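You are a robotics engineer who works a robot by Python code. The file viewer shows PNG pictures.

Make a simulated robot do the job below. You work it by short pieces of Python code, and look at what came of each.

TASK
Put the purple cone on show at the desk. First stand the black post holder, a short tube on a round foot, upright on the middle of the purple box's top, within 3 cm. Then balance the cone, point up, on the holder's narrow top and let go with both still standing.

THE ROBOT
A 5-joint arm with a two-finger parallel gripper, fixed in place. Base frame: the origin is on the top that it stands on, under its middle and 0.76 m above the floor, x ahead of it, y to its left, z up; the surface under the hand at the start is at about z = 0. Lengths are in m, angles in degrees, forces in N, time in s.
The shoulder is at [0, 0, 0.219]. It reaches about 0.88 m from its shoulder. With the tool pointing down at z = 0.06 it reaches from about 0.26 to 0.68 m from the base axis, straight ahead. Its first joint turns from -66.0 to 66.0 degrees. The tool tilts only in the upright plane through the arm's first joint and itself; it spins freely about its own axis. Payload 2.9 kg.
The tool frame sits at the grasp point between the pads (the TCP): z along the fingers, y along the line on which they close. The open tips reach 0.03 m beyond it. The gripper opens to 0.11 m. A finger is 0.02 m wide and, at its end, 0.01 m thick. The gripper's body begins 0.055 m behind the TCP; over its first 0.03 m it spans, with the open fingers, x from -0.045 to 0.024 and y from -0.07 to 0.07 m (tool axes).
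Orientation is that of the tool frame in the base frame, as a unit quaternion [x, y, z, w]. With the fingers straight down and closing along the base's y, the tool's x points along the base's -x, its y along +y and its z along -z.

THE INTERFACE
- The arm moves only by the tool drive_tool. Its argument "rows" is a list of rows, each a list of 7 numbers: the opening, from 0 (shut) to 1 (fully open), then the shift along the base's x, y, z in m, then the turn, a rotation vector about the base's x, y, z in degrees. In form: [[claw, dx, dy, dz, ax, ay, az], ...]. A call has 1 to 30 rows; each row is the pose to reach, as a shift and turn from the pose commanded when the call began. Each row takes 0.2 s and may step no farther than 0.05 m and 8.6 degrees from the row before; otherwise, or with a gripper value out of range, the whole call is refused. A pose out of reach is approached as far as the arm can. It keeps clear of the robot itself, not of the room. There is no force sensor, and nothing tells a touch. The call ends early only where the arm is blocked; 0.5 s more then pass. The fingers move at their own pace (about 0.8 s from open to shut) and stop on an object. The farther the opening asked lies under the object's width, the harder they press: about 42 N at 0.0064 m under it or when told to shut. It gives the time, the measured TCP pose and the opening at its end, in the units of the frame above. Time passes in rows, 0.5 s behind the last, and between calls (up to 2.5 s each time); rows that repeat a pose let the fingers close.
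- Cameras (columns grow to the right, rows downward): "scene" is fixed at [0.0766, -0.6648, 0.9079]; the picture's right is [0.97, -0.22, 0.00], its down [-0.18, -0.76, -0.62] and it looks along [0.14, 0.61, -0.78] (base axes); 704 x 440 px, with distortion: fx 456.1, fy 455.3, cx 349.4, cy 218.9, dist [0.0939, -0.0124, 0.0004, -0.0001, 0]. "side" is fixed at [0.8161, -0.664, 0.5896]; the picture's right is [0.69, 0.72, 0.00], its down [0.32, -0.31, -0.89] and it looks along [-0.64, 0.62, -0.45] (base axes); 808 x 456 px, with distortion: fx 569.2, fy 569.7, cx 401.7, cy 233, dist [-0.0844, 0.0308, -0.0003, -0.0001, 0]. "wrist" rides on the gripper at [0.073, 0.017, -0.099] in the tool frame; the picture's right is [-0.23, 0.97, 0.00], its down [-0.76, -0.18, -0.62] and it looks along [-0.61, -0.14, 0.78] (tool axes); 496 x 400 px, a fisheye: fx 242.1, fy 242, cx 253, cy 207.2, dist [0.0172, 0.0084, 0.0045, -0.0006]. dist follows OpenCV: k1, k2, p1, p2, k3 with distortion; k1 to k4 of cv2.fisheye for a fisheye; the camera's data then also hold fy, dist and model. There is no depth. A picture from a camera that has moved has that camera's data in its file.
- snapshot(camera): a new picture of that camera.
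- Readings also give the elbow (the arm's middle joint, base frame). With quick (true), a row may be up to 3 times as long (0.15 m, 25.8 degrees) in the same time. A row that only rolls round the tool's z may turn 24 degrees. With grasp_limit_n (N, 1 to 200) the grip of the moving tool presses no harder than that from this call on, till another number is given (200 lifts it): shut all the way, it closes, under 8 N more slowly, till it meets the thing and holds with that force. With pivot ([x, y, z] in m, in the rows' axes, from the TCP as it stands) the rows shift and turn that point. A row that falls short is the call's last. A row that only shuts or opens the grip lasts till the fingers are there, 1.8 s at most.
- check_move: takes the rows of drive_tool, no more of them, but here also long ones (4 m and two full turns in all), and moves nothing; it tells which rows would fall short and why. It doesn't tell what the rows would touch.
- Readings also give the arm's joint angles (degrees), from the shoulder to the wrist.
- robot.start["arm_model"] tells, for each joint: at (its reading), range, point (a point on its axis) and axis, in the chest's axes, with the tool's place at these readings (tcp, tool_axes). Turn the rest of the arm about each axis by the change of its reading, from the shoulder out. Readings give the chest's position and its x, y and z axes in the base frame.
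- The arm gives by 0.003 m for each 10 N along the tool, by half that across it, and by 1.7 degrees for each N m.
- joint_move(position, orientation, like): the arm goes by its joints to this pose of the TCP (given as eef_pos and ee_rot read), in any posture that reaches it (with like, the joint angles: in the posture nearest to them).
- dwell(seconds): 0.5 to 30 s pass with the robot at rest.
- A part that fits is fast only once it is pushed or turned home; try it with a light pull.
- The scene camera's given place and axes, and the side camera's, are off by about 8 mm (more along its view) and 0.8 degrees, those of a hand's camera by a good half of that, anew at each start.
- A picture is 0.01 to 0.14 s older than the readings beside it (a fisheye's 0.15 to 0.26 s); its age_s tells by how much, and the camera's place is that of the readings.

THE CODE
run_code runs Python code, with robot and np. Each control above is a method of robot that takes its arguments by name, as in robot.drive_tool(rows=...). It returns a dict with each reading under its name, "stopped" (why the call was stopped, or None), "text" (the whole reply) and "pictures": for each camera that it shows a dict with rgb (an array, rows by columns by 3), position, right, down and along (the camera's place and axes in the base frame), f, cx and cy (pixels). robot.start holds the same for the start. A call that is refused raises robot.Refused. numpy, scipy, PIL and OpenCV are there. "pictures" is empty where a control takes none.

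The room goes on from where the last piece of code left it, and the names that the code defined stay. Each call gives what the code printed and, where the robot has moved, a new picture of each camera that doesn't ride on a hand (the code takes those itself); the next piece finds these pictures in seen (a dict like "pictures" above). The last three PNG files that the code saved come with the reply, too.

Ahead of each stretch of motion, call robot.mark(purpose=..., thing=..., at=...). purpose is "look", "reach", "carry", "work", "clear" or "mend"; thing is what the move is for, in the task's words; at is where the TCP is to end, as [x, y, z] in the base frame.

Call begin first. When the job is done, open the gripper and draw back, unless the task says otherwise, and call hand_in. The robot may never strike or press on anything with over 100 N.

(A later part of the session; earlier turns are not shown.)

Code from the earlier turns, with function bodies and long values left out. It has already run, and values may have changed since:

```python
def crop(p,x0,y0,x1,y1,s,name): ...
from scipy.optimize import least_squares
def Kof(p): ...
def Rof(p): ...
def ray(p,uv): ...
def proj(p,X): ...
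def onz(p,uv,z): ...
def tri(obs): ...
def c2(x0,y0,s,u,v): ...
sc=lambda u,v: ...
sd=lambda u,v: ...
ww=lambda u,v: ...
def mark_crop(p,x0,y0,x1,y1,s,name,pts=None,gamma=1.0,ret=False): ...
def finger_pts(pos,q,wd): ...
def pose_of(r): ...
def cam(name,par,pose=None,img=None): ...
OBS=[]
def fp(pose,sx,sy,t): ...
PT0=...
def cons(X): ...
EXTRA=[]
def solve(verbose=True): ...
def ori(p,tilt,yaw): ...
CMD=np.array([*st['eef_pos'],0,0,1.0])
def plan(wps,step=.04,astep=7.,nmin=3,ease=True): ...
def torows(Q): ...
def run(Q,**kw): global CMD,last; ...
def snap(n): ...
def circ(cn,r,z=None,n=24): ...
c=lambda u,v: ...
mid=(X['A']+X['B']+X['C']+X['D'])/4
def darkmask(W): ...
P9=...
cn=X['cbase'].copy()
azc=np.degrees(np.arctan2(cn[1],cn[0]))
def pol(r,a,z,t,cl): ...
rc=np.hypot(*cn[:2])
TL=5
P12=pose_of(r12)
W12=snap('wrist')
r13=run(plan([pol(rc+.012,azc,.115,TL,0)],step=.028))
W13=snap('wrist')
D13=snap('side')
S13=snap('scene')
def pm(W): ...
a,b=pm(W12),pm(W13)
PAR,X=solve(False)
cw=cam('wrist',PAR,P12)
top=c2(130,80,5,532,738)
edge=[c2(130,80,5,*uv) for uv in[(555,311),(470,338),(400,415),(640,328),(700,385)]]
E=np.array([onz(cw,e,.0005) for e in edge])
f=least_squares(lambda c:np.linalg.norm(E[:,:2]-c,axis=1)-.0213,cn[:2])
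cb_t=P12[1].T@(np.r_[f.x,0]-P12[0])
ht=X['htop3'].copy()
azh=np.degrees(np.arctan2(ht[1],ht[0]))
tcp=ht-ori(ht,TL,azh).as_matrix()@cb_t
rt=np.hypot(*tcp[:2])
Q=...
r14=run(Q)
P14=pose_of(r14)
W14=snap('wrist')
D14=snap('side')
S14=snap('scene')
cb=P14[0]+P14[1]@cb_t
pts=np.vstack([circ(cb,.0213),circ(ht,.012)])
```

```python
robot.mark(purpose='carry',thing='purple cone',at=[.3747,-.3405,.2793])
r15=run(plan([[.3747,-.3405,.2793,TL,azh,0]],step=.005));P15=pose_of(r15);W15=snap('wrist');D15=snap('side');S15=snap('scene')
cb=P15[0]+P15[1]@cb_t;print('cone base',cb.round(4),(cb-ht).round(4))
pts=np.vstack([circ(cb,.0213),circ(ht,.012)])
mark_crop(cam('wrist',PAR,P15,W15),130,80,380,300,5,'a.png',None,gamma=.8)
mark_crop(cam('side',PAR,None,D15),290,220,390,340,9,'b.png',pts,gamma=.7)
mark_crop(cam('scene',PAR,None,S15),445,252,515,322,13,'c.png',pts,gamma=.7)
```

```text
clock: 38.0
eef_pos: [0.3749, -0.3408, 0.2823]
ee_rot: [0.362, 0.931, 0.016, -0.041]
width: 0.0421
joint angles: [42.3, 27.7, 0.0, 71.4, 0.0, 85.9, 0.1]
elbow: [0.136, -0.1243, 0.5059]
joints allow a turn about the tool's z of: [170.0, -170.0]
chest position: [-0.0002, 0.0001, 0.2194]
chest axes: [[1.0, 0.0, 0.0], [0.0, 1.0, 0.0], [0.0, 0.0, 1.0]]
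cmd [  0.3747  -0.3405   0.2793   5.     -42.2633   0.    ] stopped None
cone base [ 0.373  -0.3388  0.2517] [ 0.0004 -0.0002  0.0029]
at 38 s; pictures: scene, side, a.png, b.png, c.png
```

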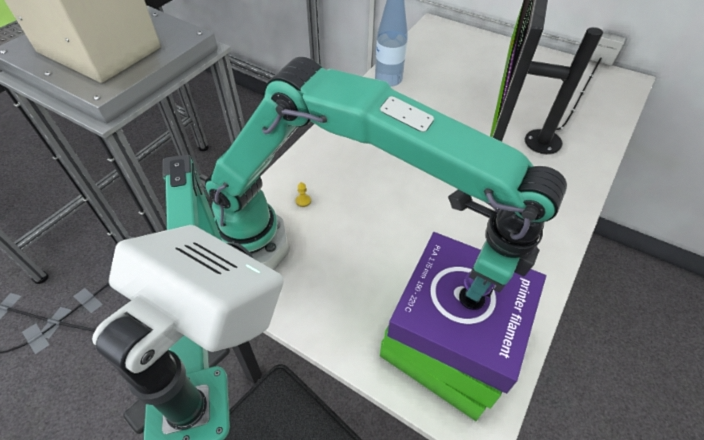

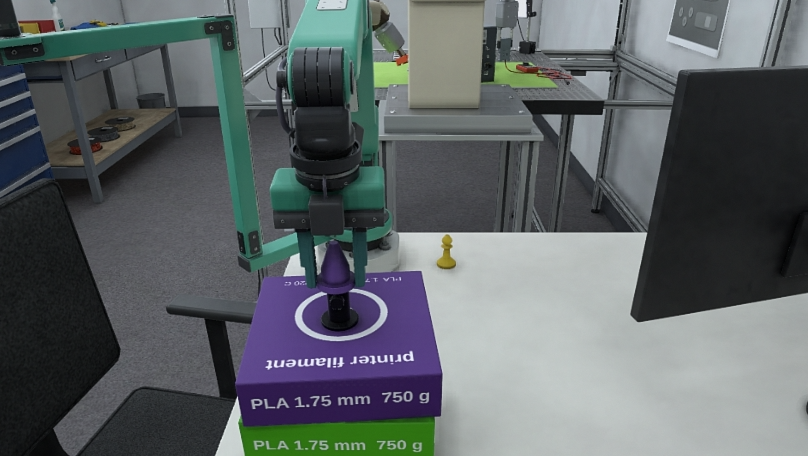

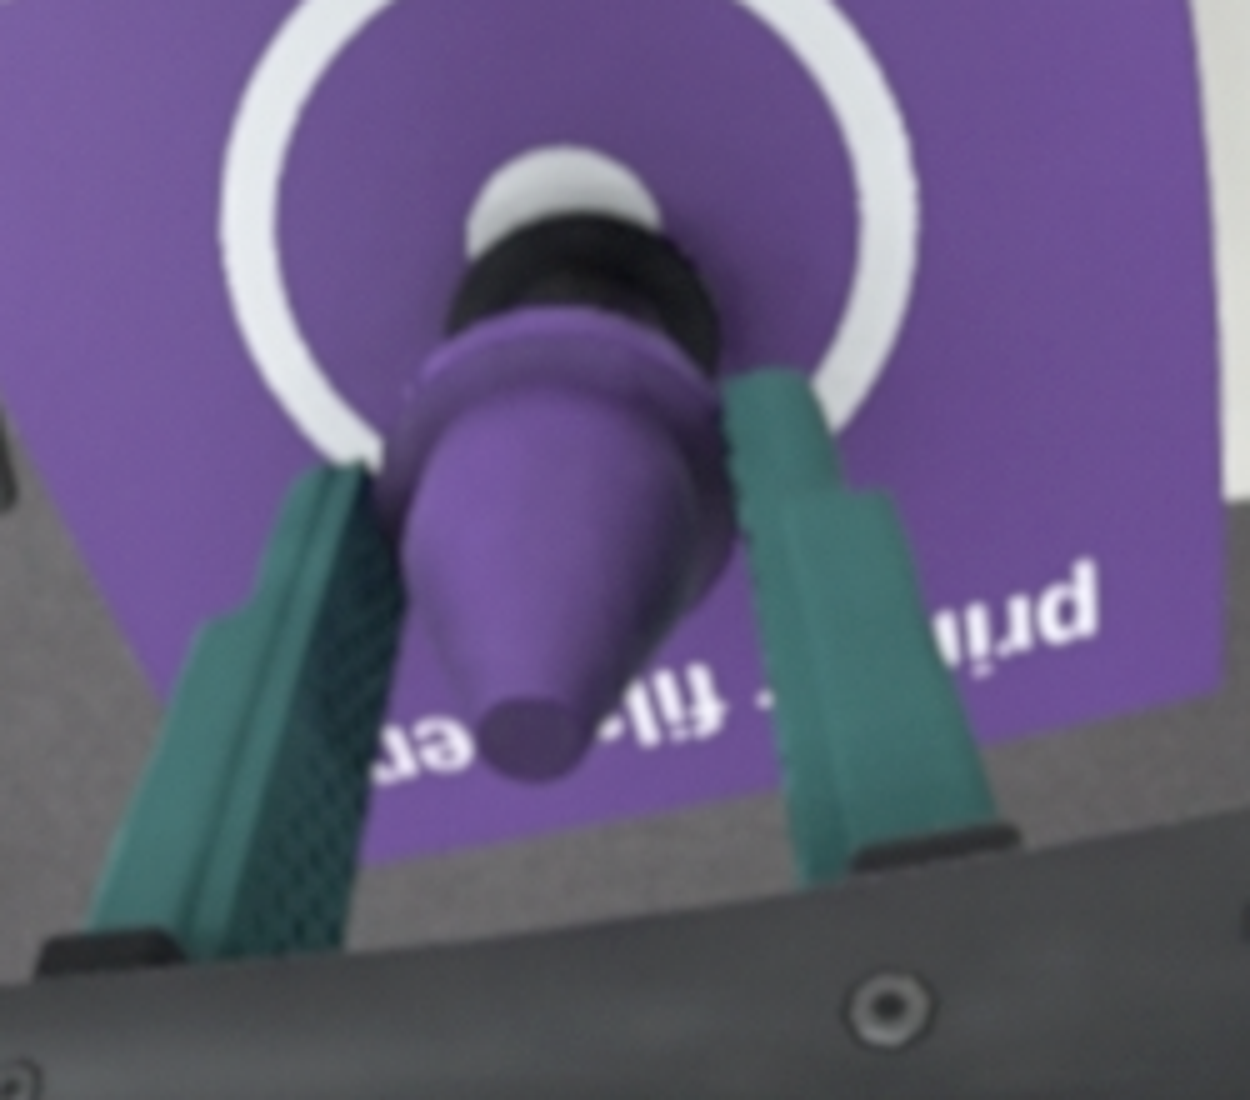

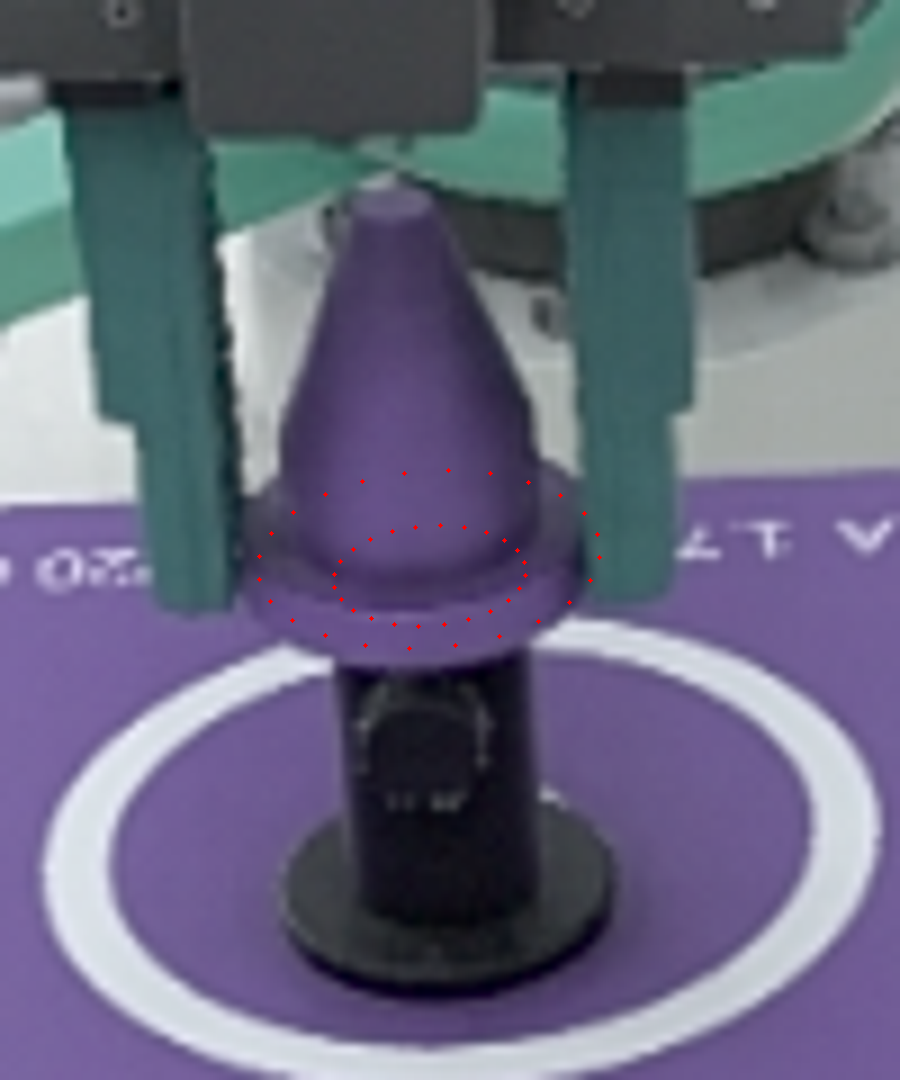

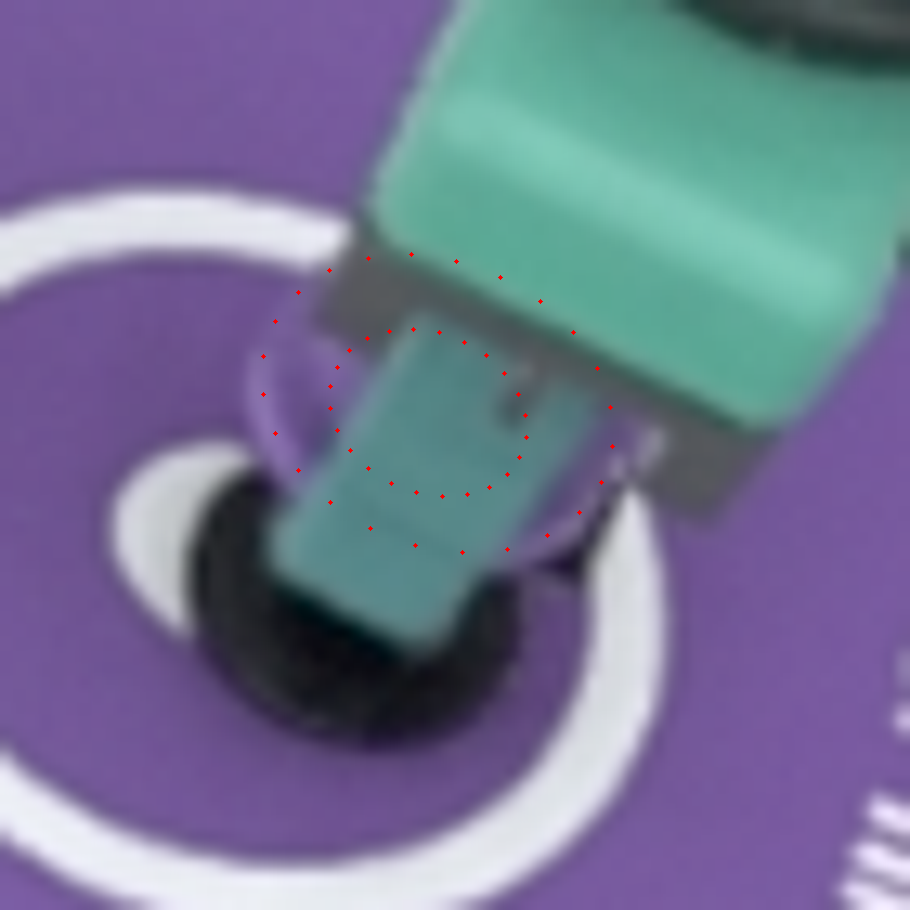

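```python
robot.mark(purpose='clear',thing='purple cone',at=[.3747,-.3405,.2793])
r16=run(np.array([[*CMD[:5],.72]]));P16=pose_of(r16);W16=snap('wrist');D16=snap('side');S16=snap('scene')
pts=np.vstack([circ(ht,.0213)])
mark_crop(cam('wrist',PAR,P16,W16),130,80,380,300,5,'a.png',pts,gamma=.8)
mark_crop(cam('side',PAR,None,D16),285,220,395,340,9,'b.png',pts,gamma=.7)
```

```text
clock: 38.8
eef_pos: [0.3743, -0.3415, 0.2791]
ee_rot: [0.362, 0.931, 0.016, -0.041]
width: 0.0793
joint angles: [42.3, 27.8, 0.0, 71.6, 0.0, 85.6, 0.0]
elbow: [0.136, -0.1243, 0.5059]
joints allow a turn about the tool's z of: [170.0, -170.0]
chest position: [-0.0002, 0.0001, 0.2194]
chest axes: [[1.0, 0.0, 0.0], [0.0, 1.0, 0.0], [0.0, 0.0, 1.0]]
cmd [  0.3747  -0.3405   0.2793   5.     -42.2633   0.72  ] stopped None
at 39 s; pictures: scene, side, a.png, b.png
```

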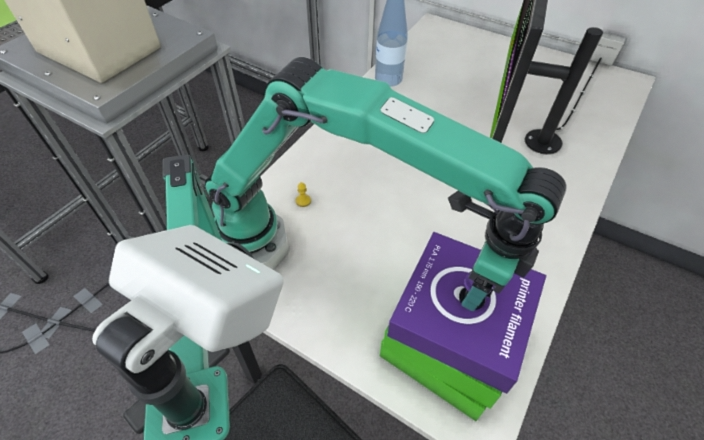

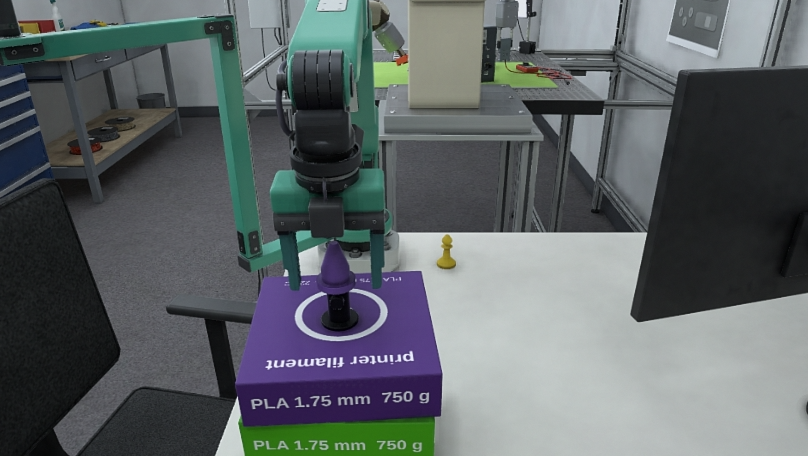

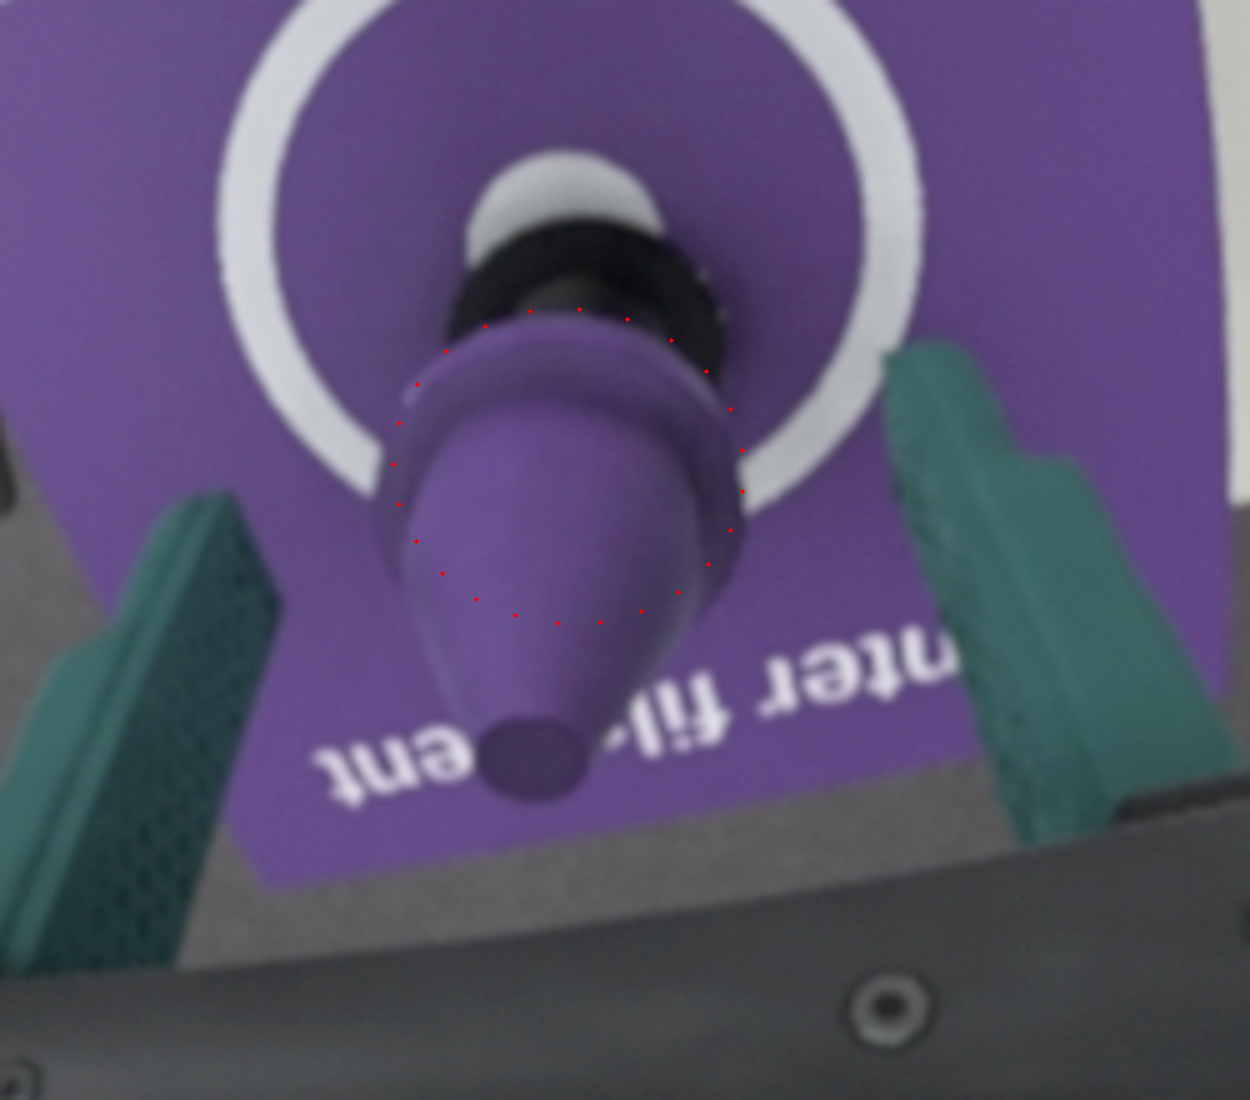

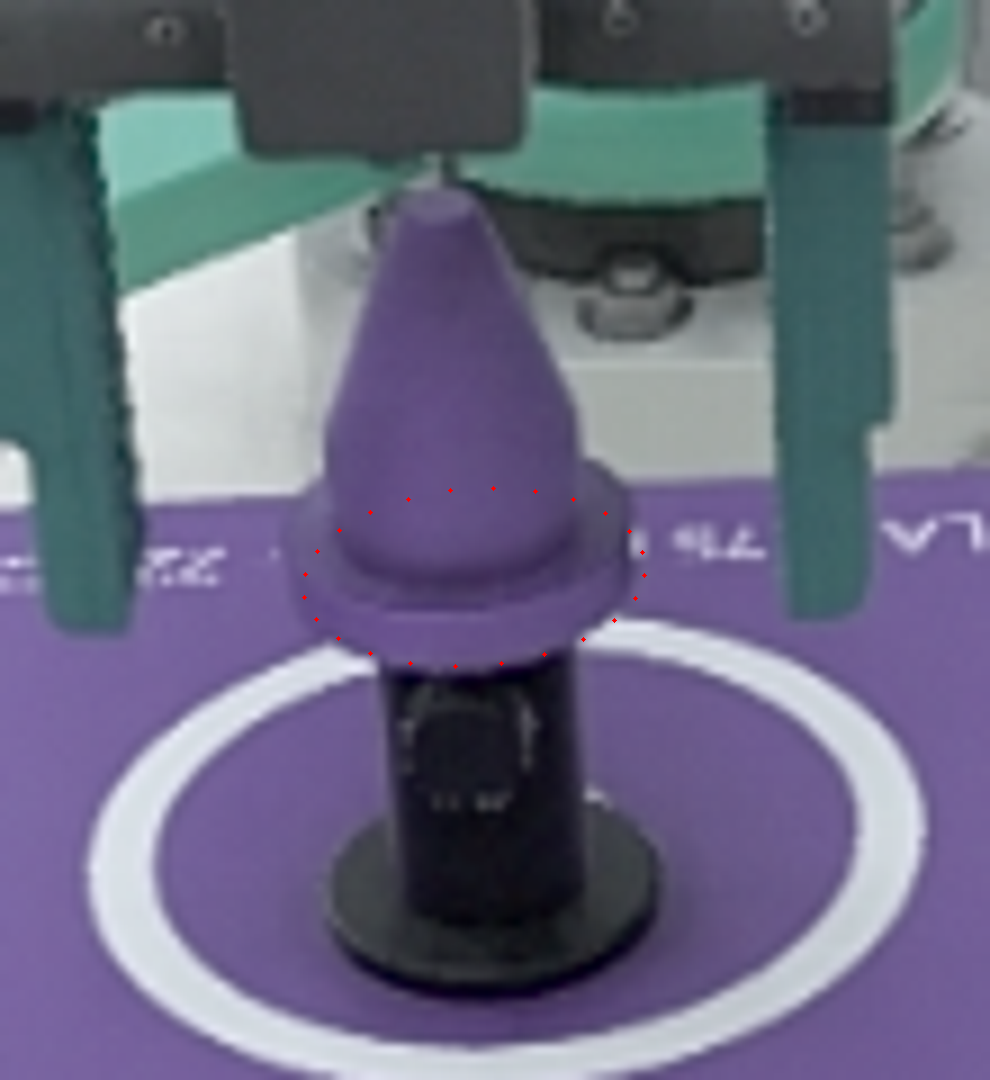

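```python
end=pol(.45,-37,.42,2,1.0)
robot.mark(purpose='clear',thing='purple cone',at=[float(v) for v in end[:3]])
Q=plan([pol(rt,azh,.35,TL,1.0),end],step=.035)
print(Q.round(3)); assert 'every row' in robot.check_move(rows=torows(Q))['text']
r17=run(Q);P17=pose_of(r17);W17=snap('wrist');D17=snap('side');S17=snap('scene')
print('holder from box middle',np.linalg.norm((ht-mid)[:2]))
mark_crop(D17,285,220,395,340,8,'a.png',None,gamma=.7)
mark_crop(S17,440,245,520,325,11,'b.png',None,gamma=.7)
mark_crop(W17,60,0,440,280,3,'c.png',None,gamma=.8)
```

```text
[[  0.375  -0.34    0.286   5.    -42.263   0.752]
 [  0.375  -0.34    0.304   5.    -42.263   0.848]
 [  0.375  -0.34    0.336   5.    -42.263   0.978]
 [  0.374  -0.337   0.366   4.838 -41.979   1.   ]
 [  0.37   -0.318   0.391   4.014 -40.534   1.   ]
 [  0.364  -0.293   0.408   2.936 -38.642   1.   ]
 [  0.361  -0.276   0.417   2.238 -37.417   1.   ]
 [  0.359  -0.271   0.42    2.    -37.      1.   ]]
clock: 40.8
eef_pos: [0.3587, -0.2728, 0.4185]
ee_rot: [0.319, 0.947, 0.005, -0.016]
width: 0.1101
joint angles: [37.2, 16.9, 0.0, 63.8, 0.0, 101.3, 0.0]
elbow: [0.1029, -0.0753, 0.532]
joints allow a turn about the tool's z of: [170.0, -170.0]
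chest position: [-0.0002, 0.0001, 0.2194]
chest axes: [[1.0, 0.0, 0.0], [0.0, 1.0, 0.0], [0.0, 0.0, 1.0]]
cmd [  0.3594  -0.2708   0.42     2.     -37.       1.    ] stopped None
holder from box middle 0.002621858789853781
at 41 s; pictures: scene, side, a.png, b.png, c.png
```

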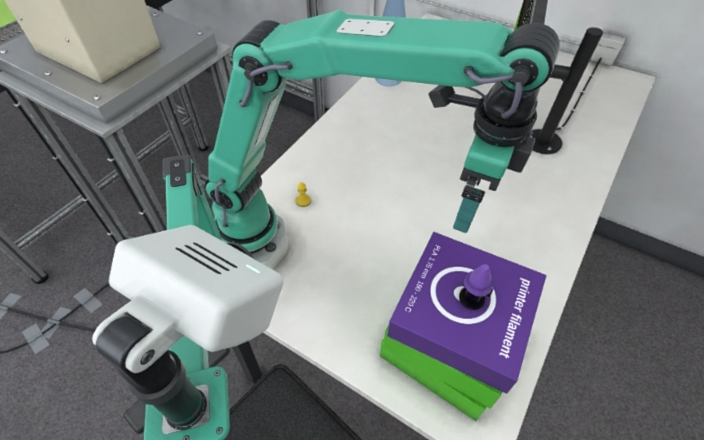

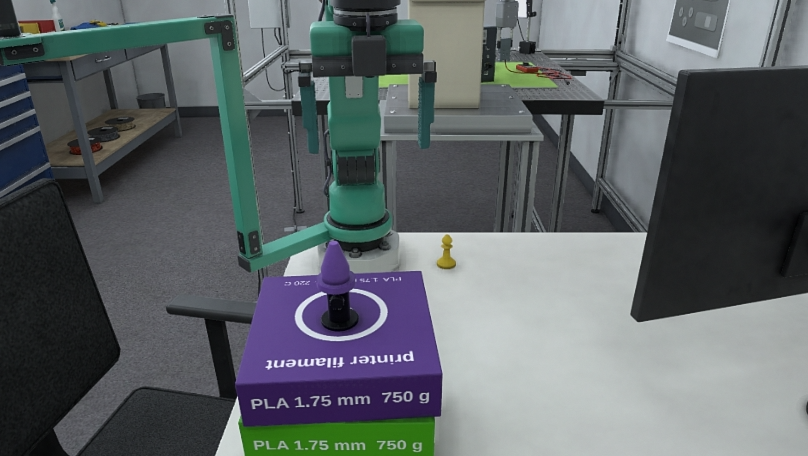

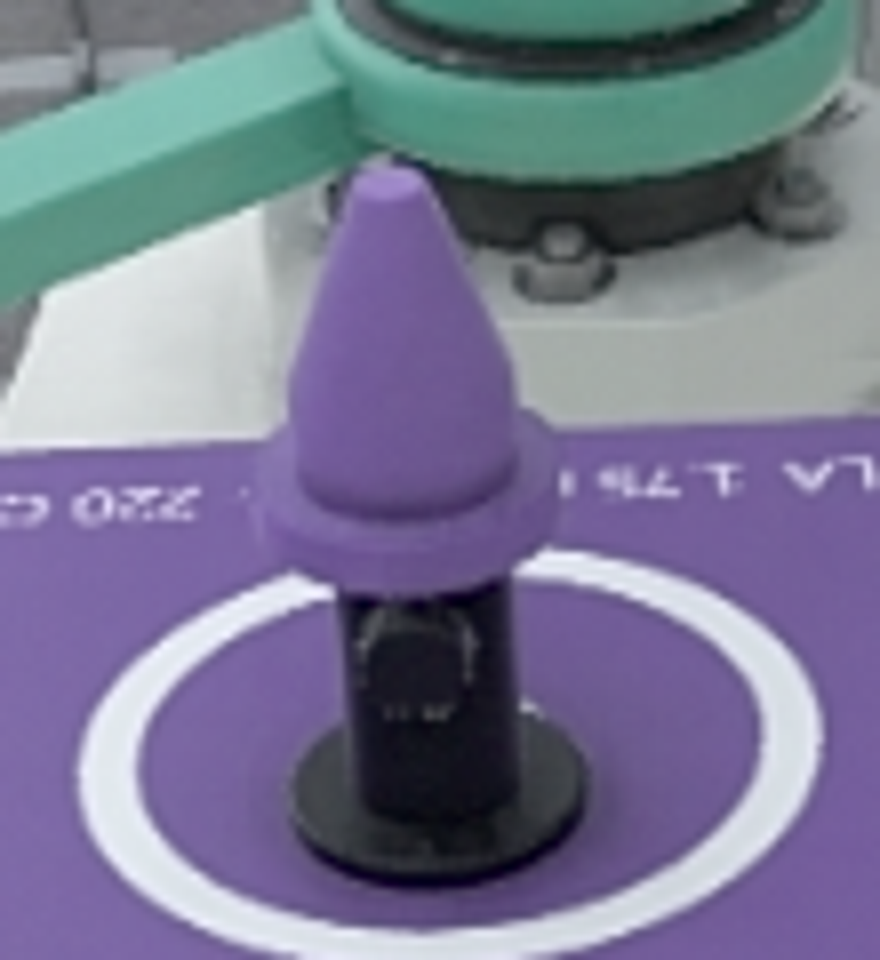

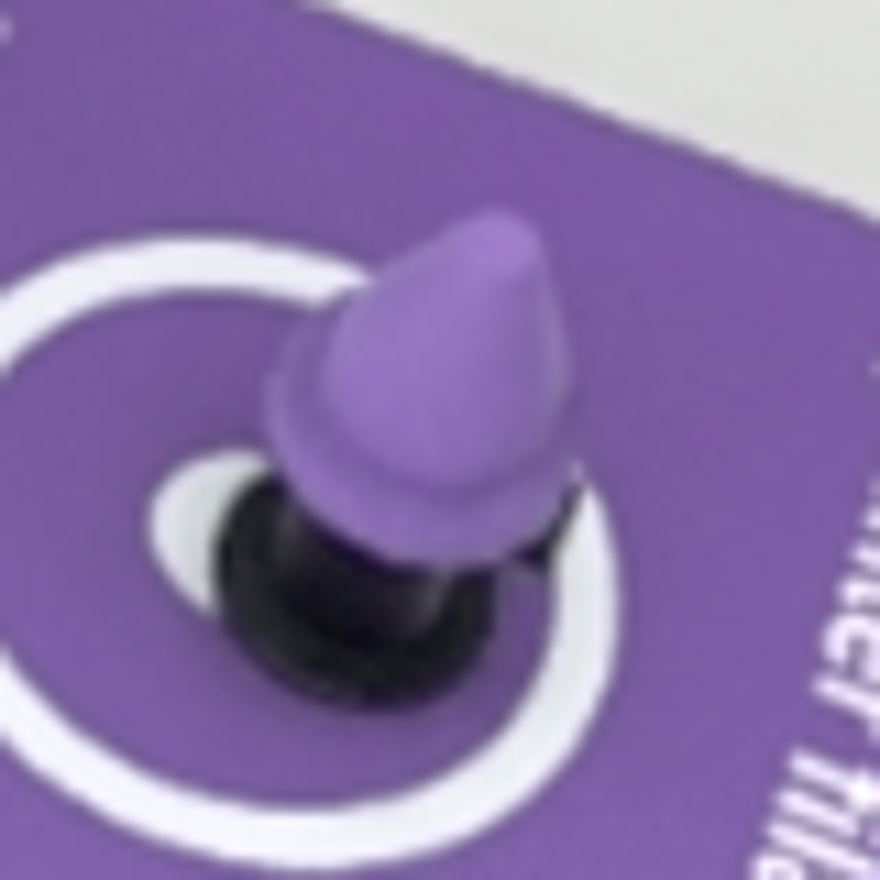

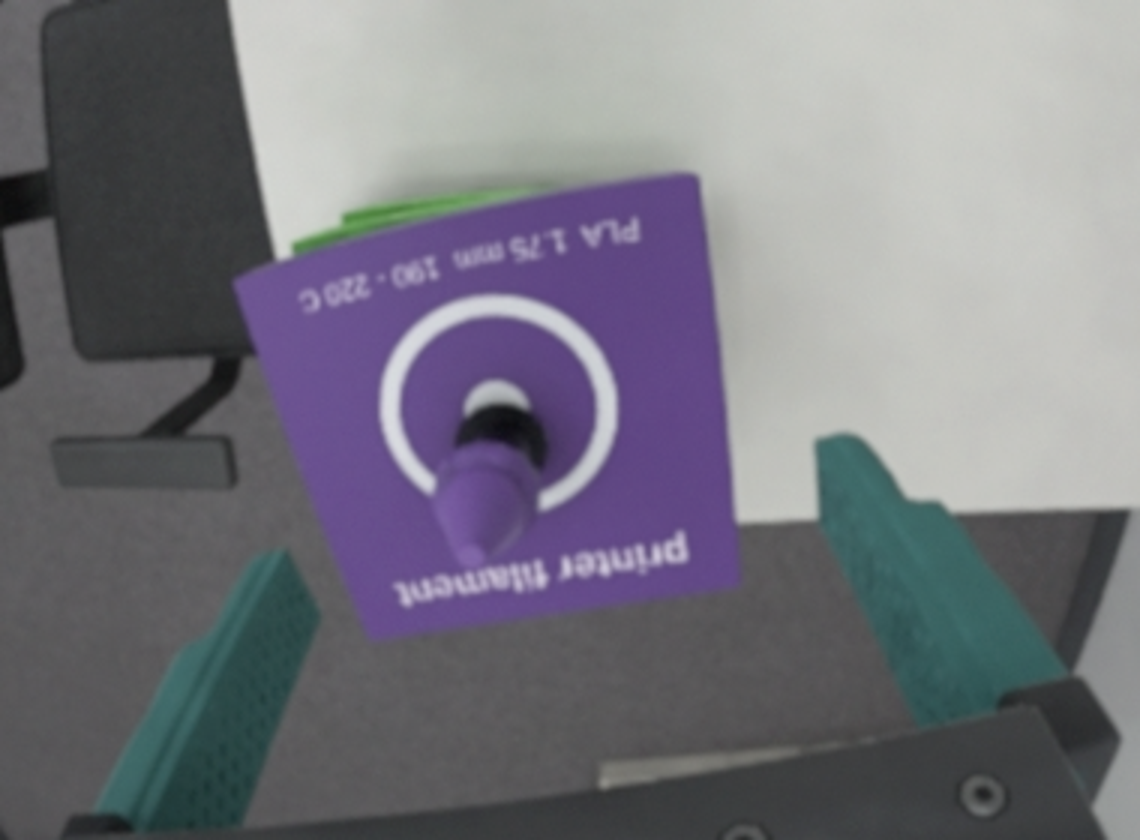

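Request:
hand_in()

```text
Handed in.
```

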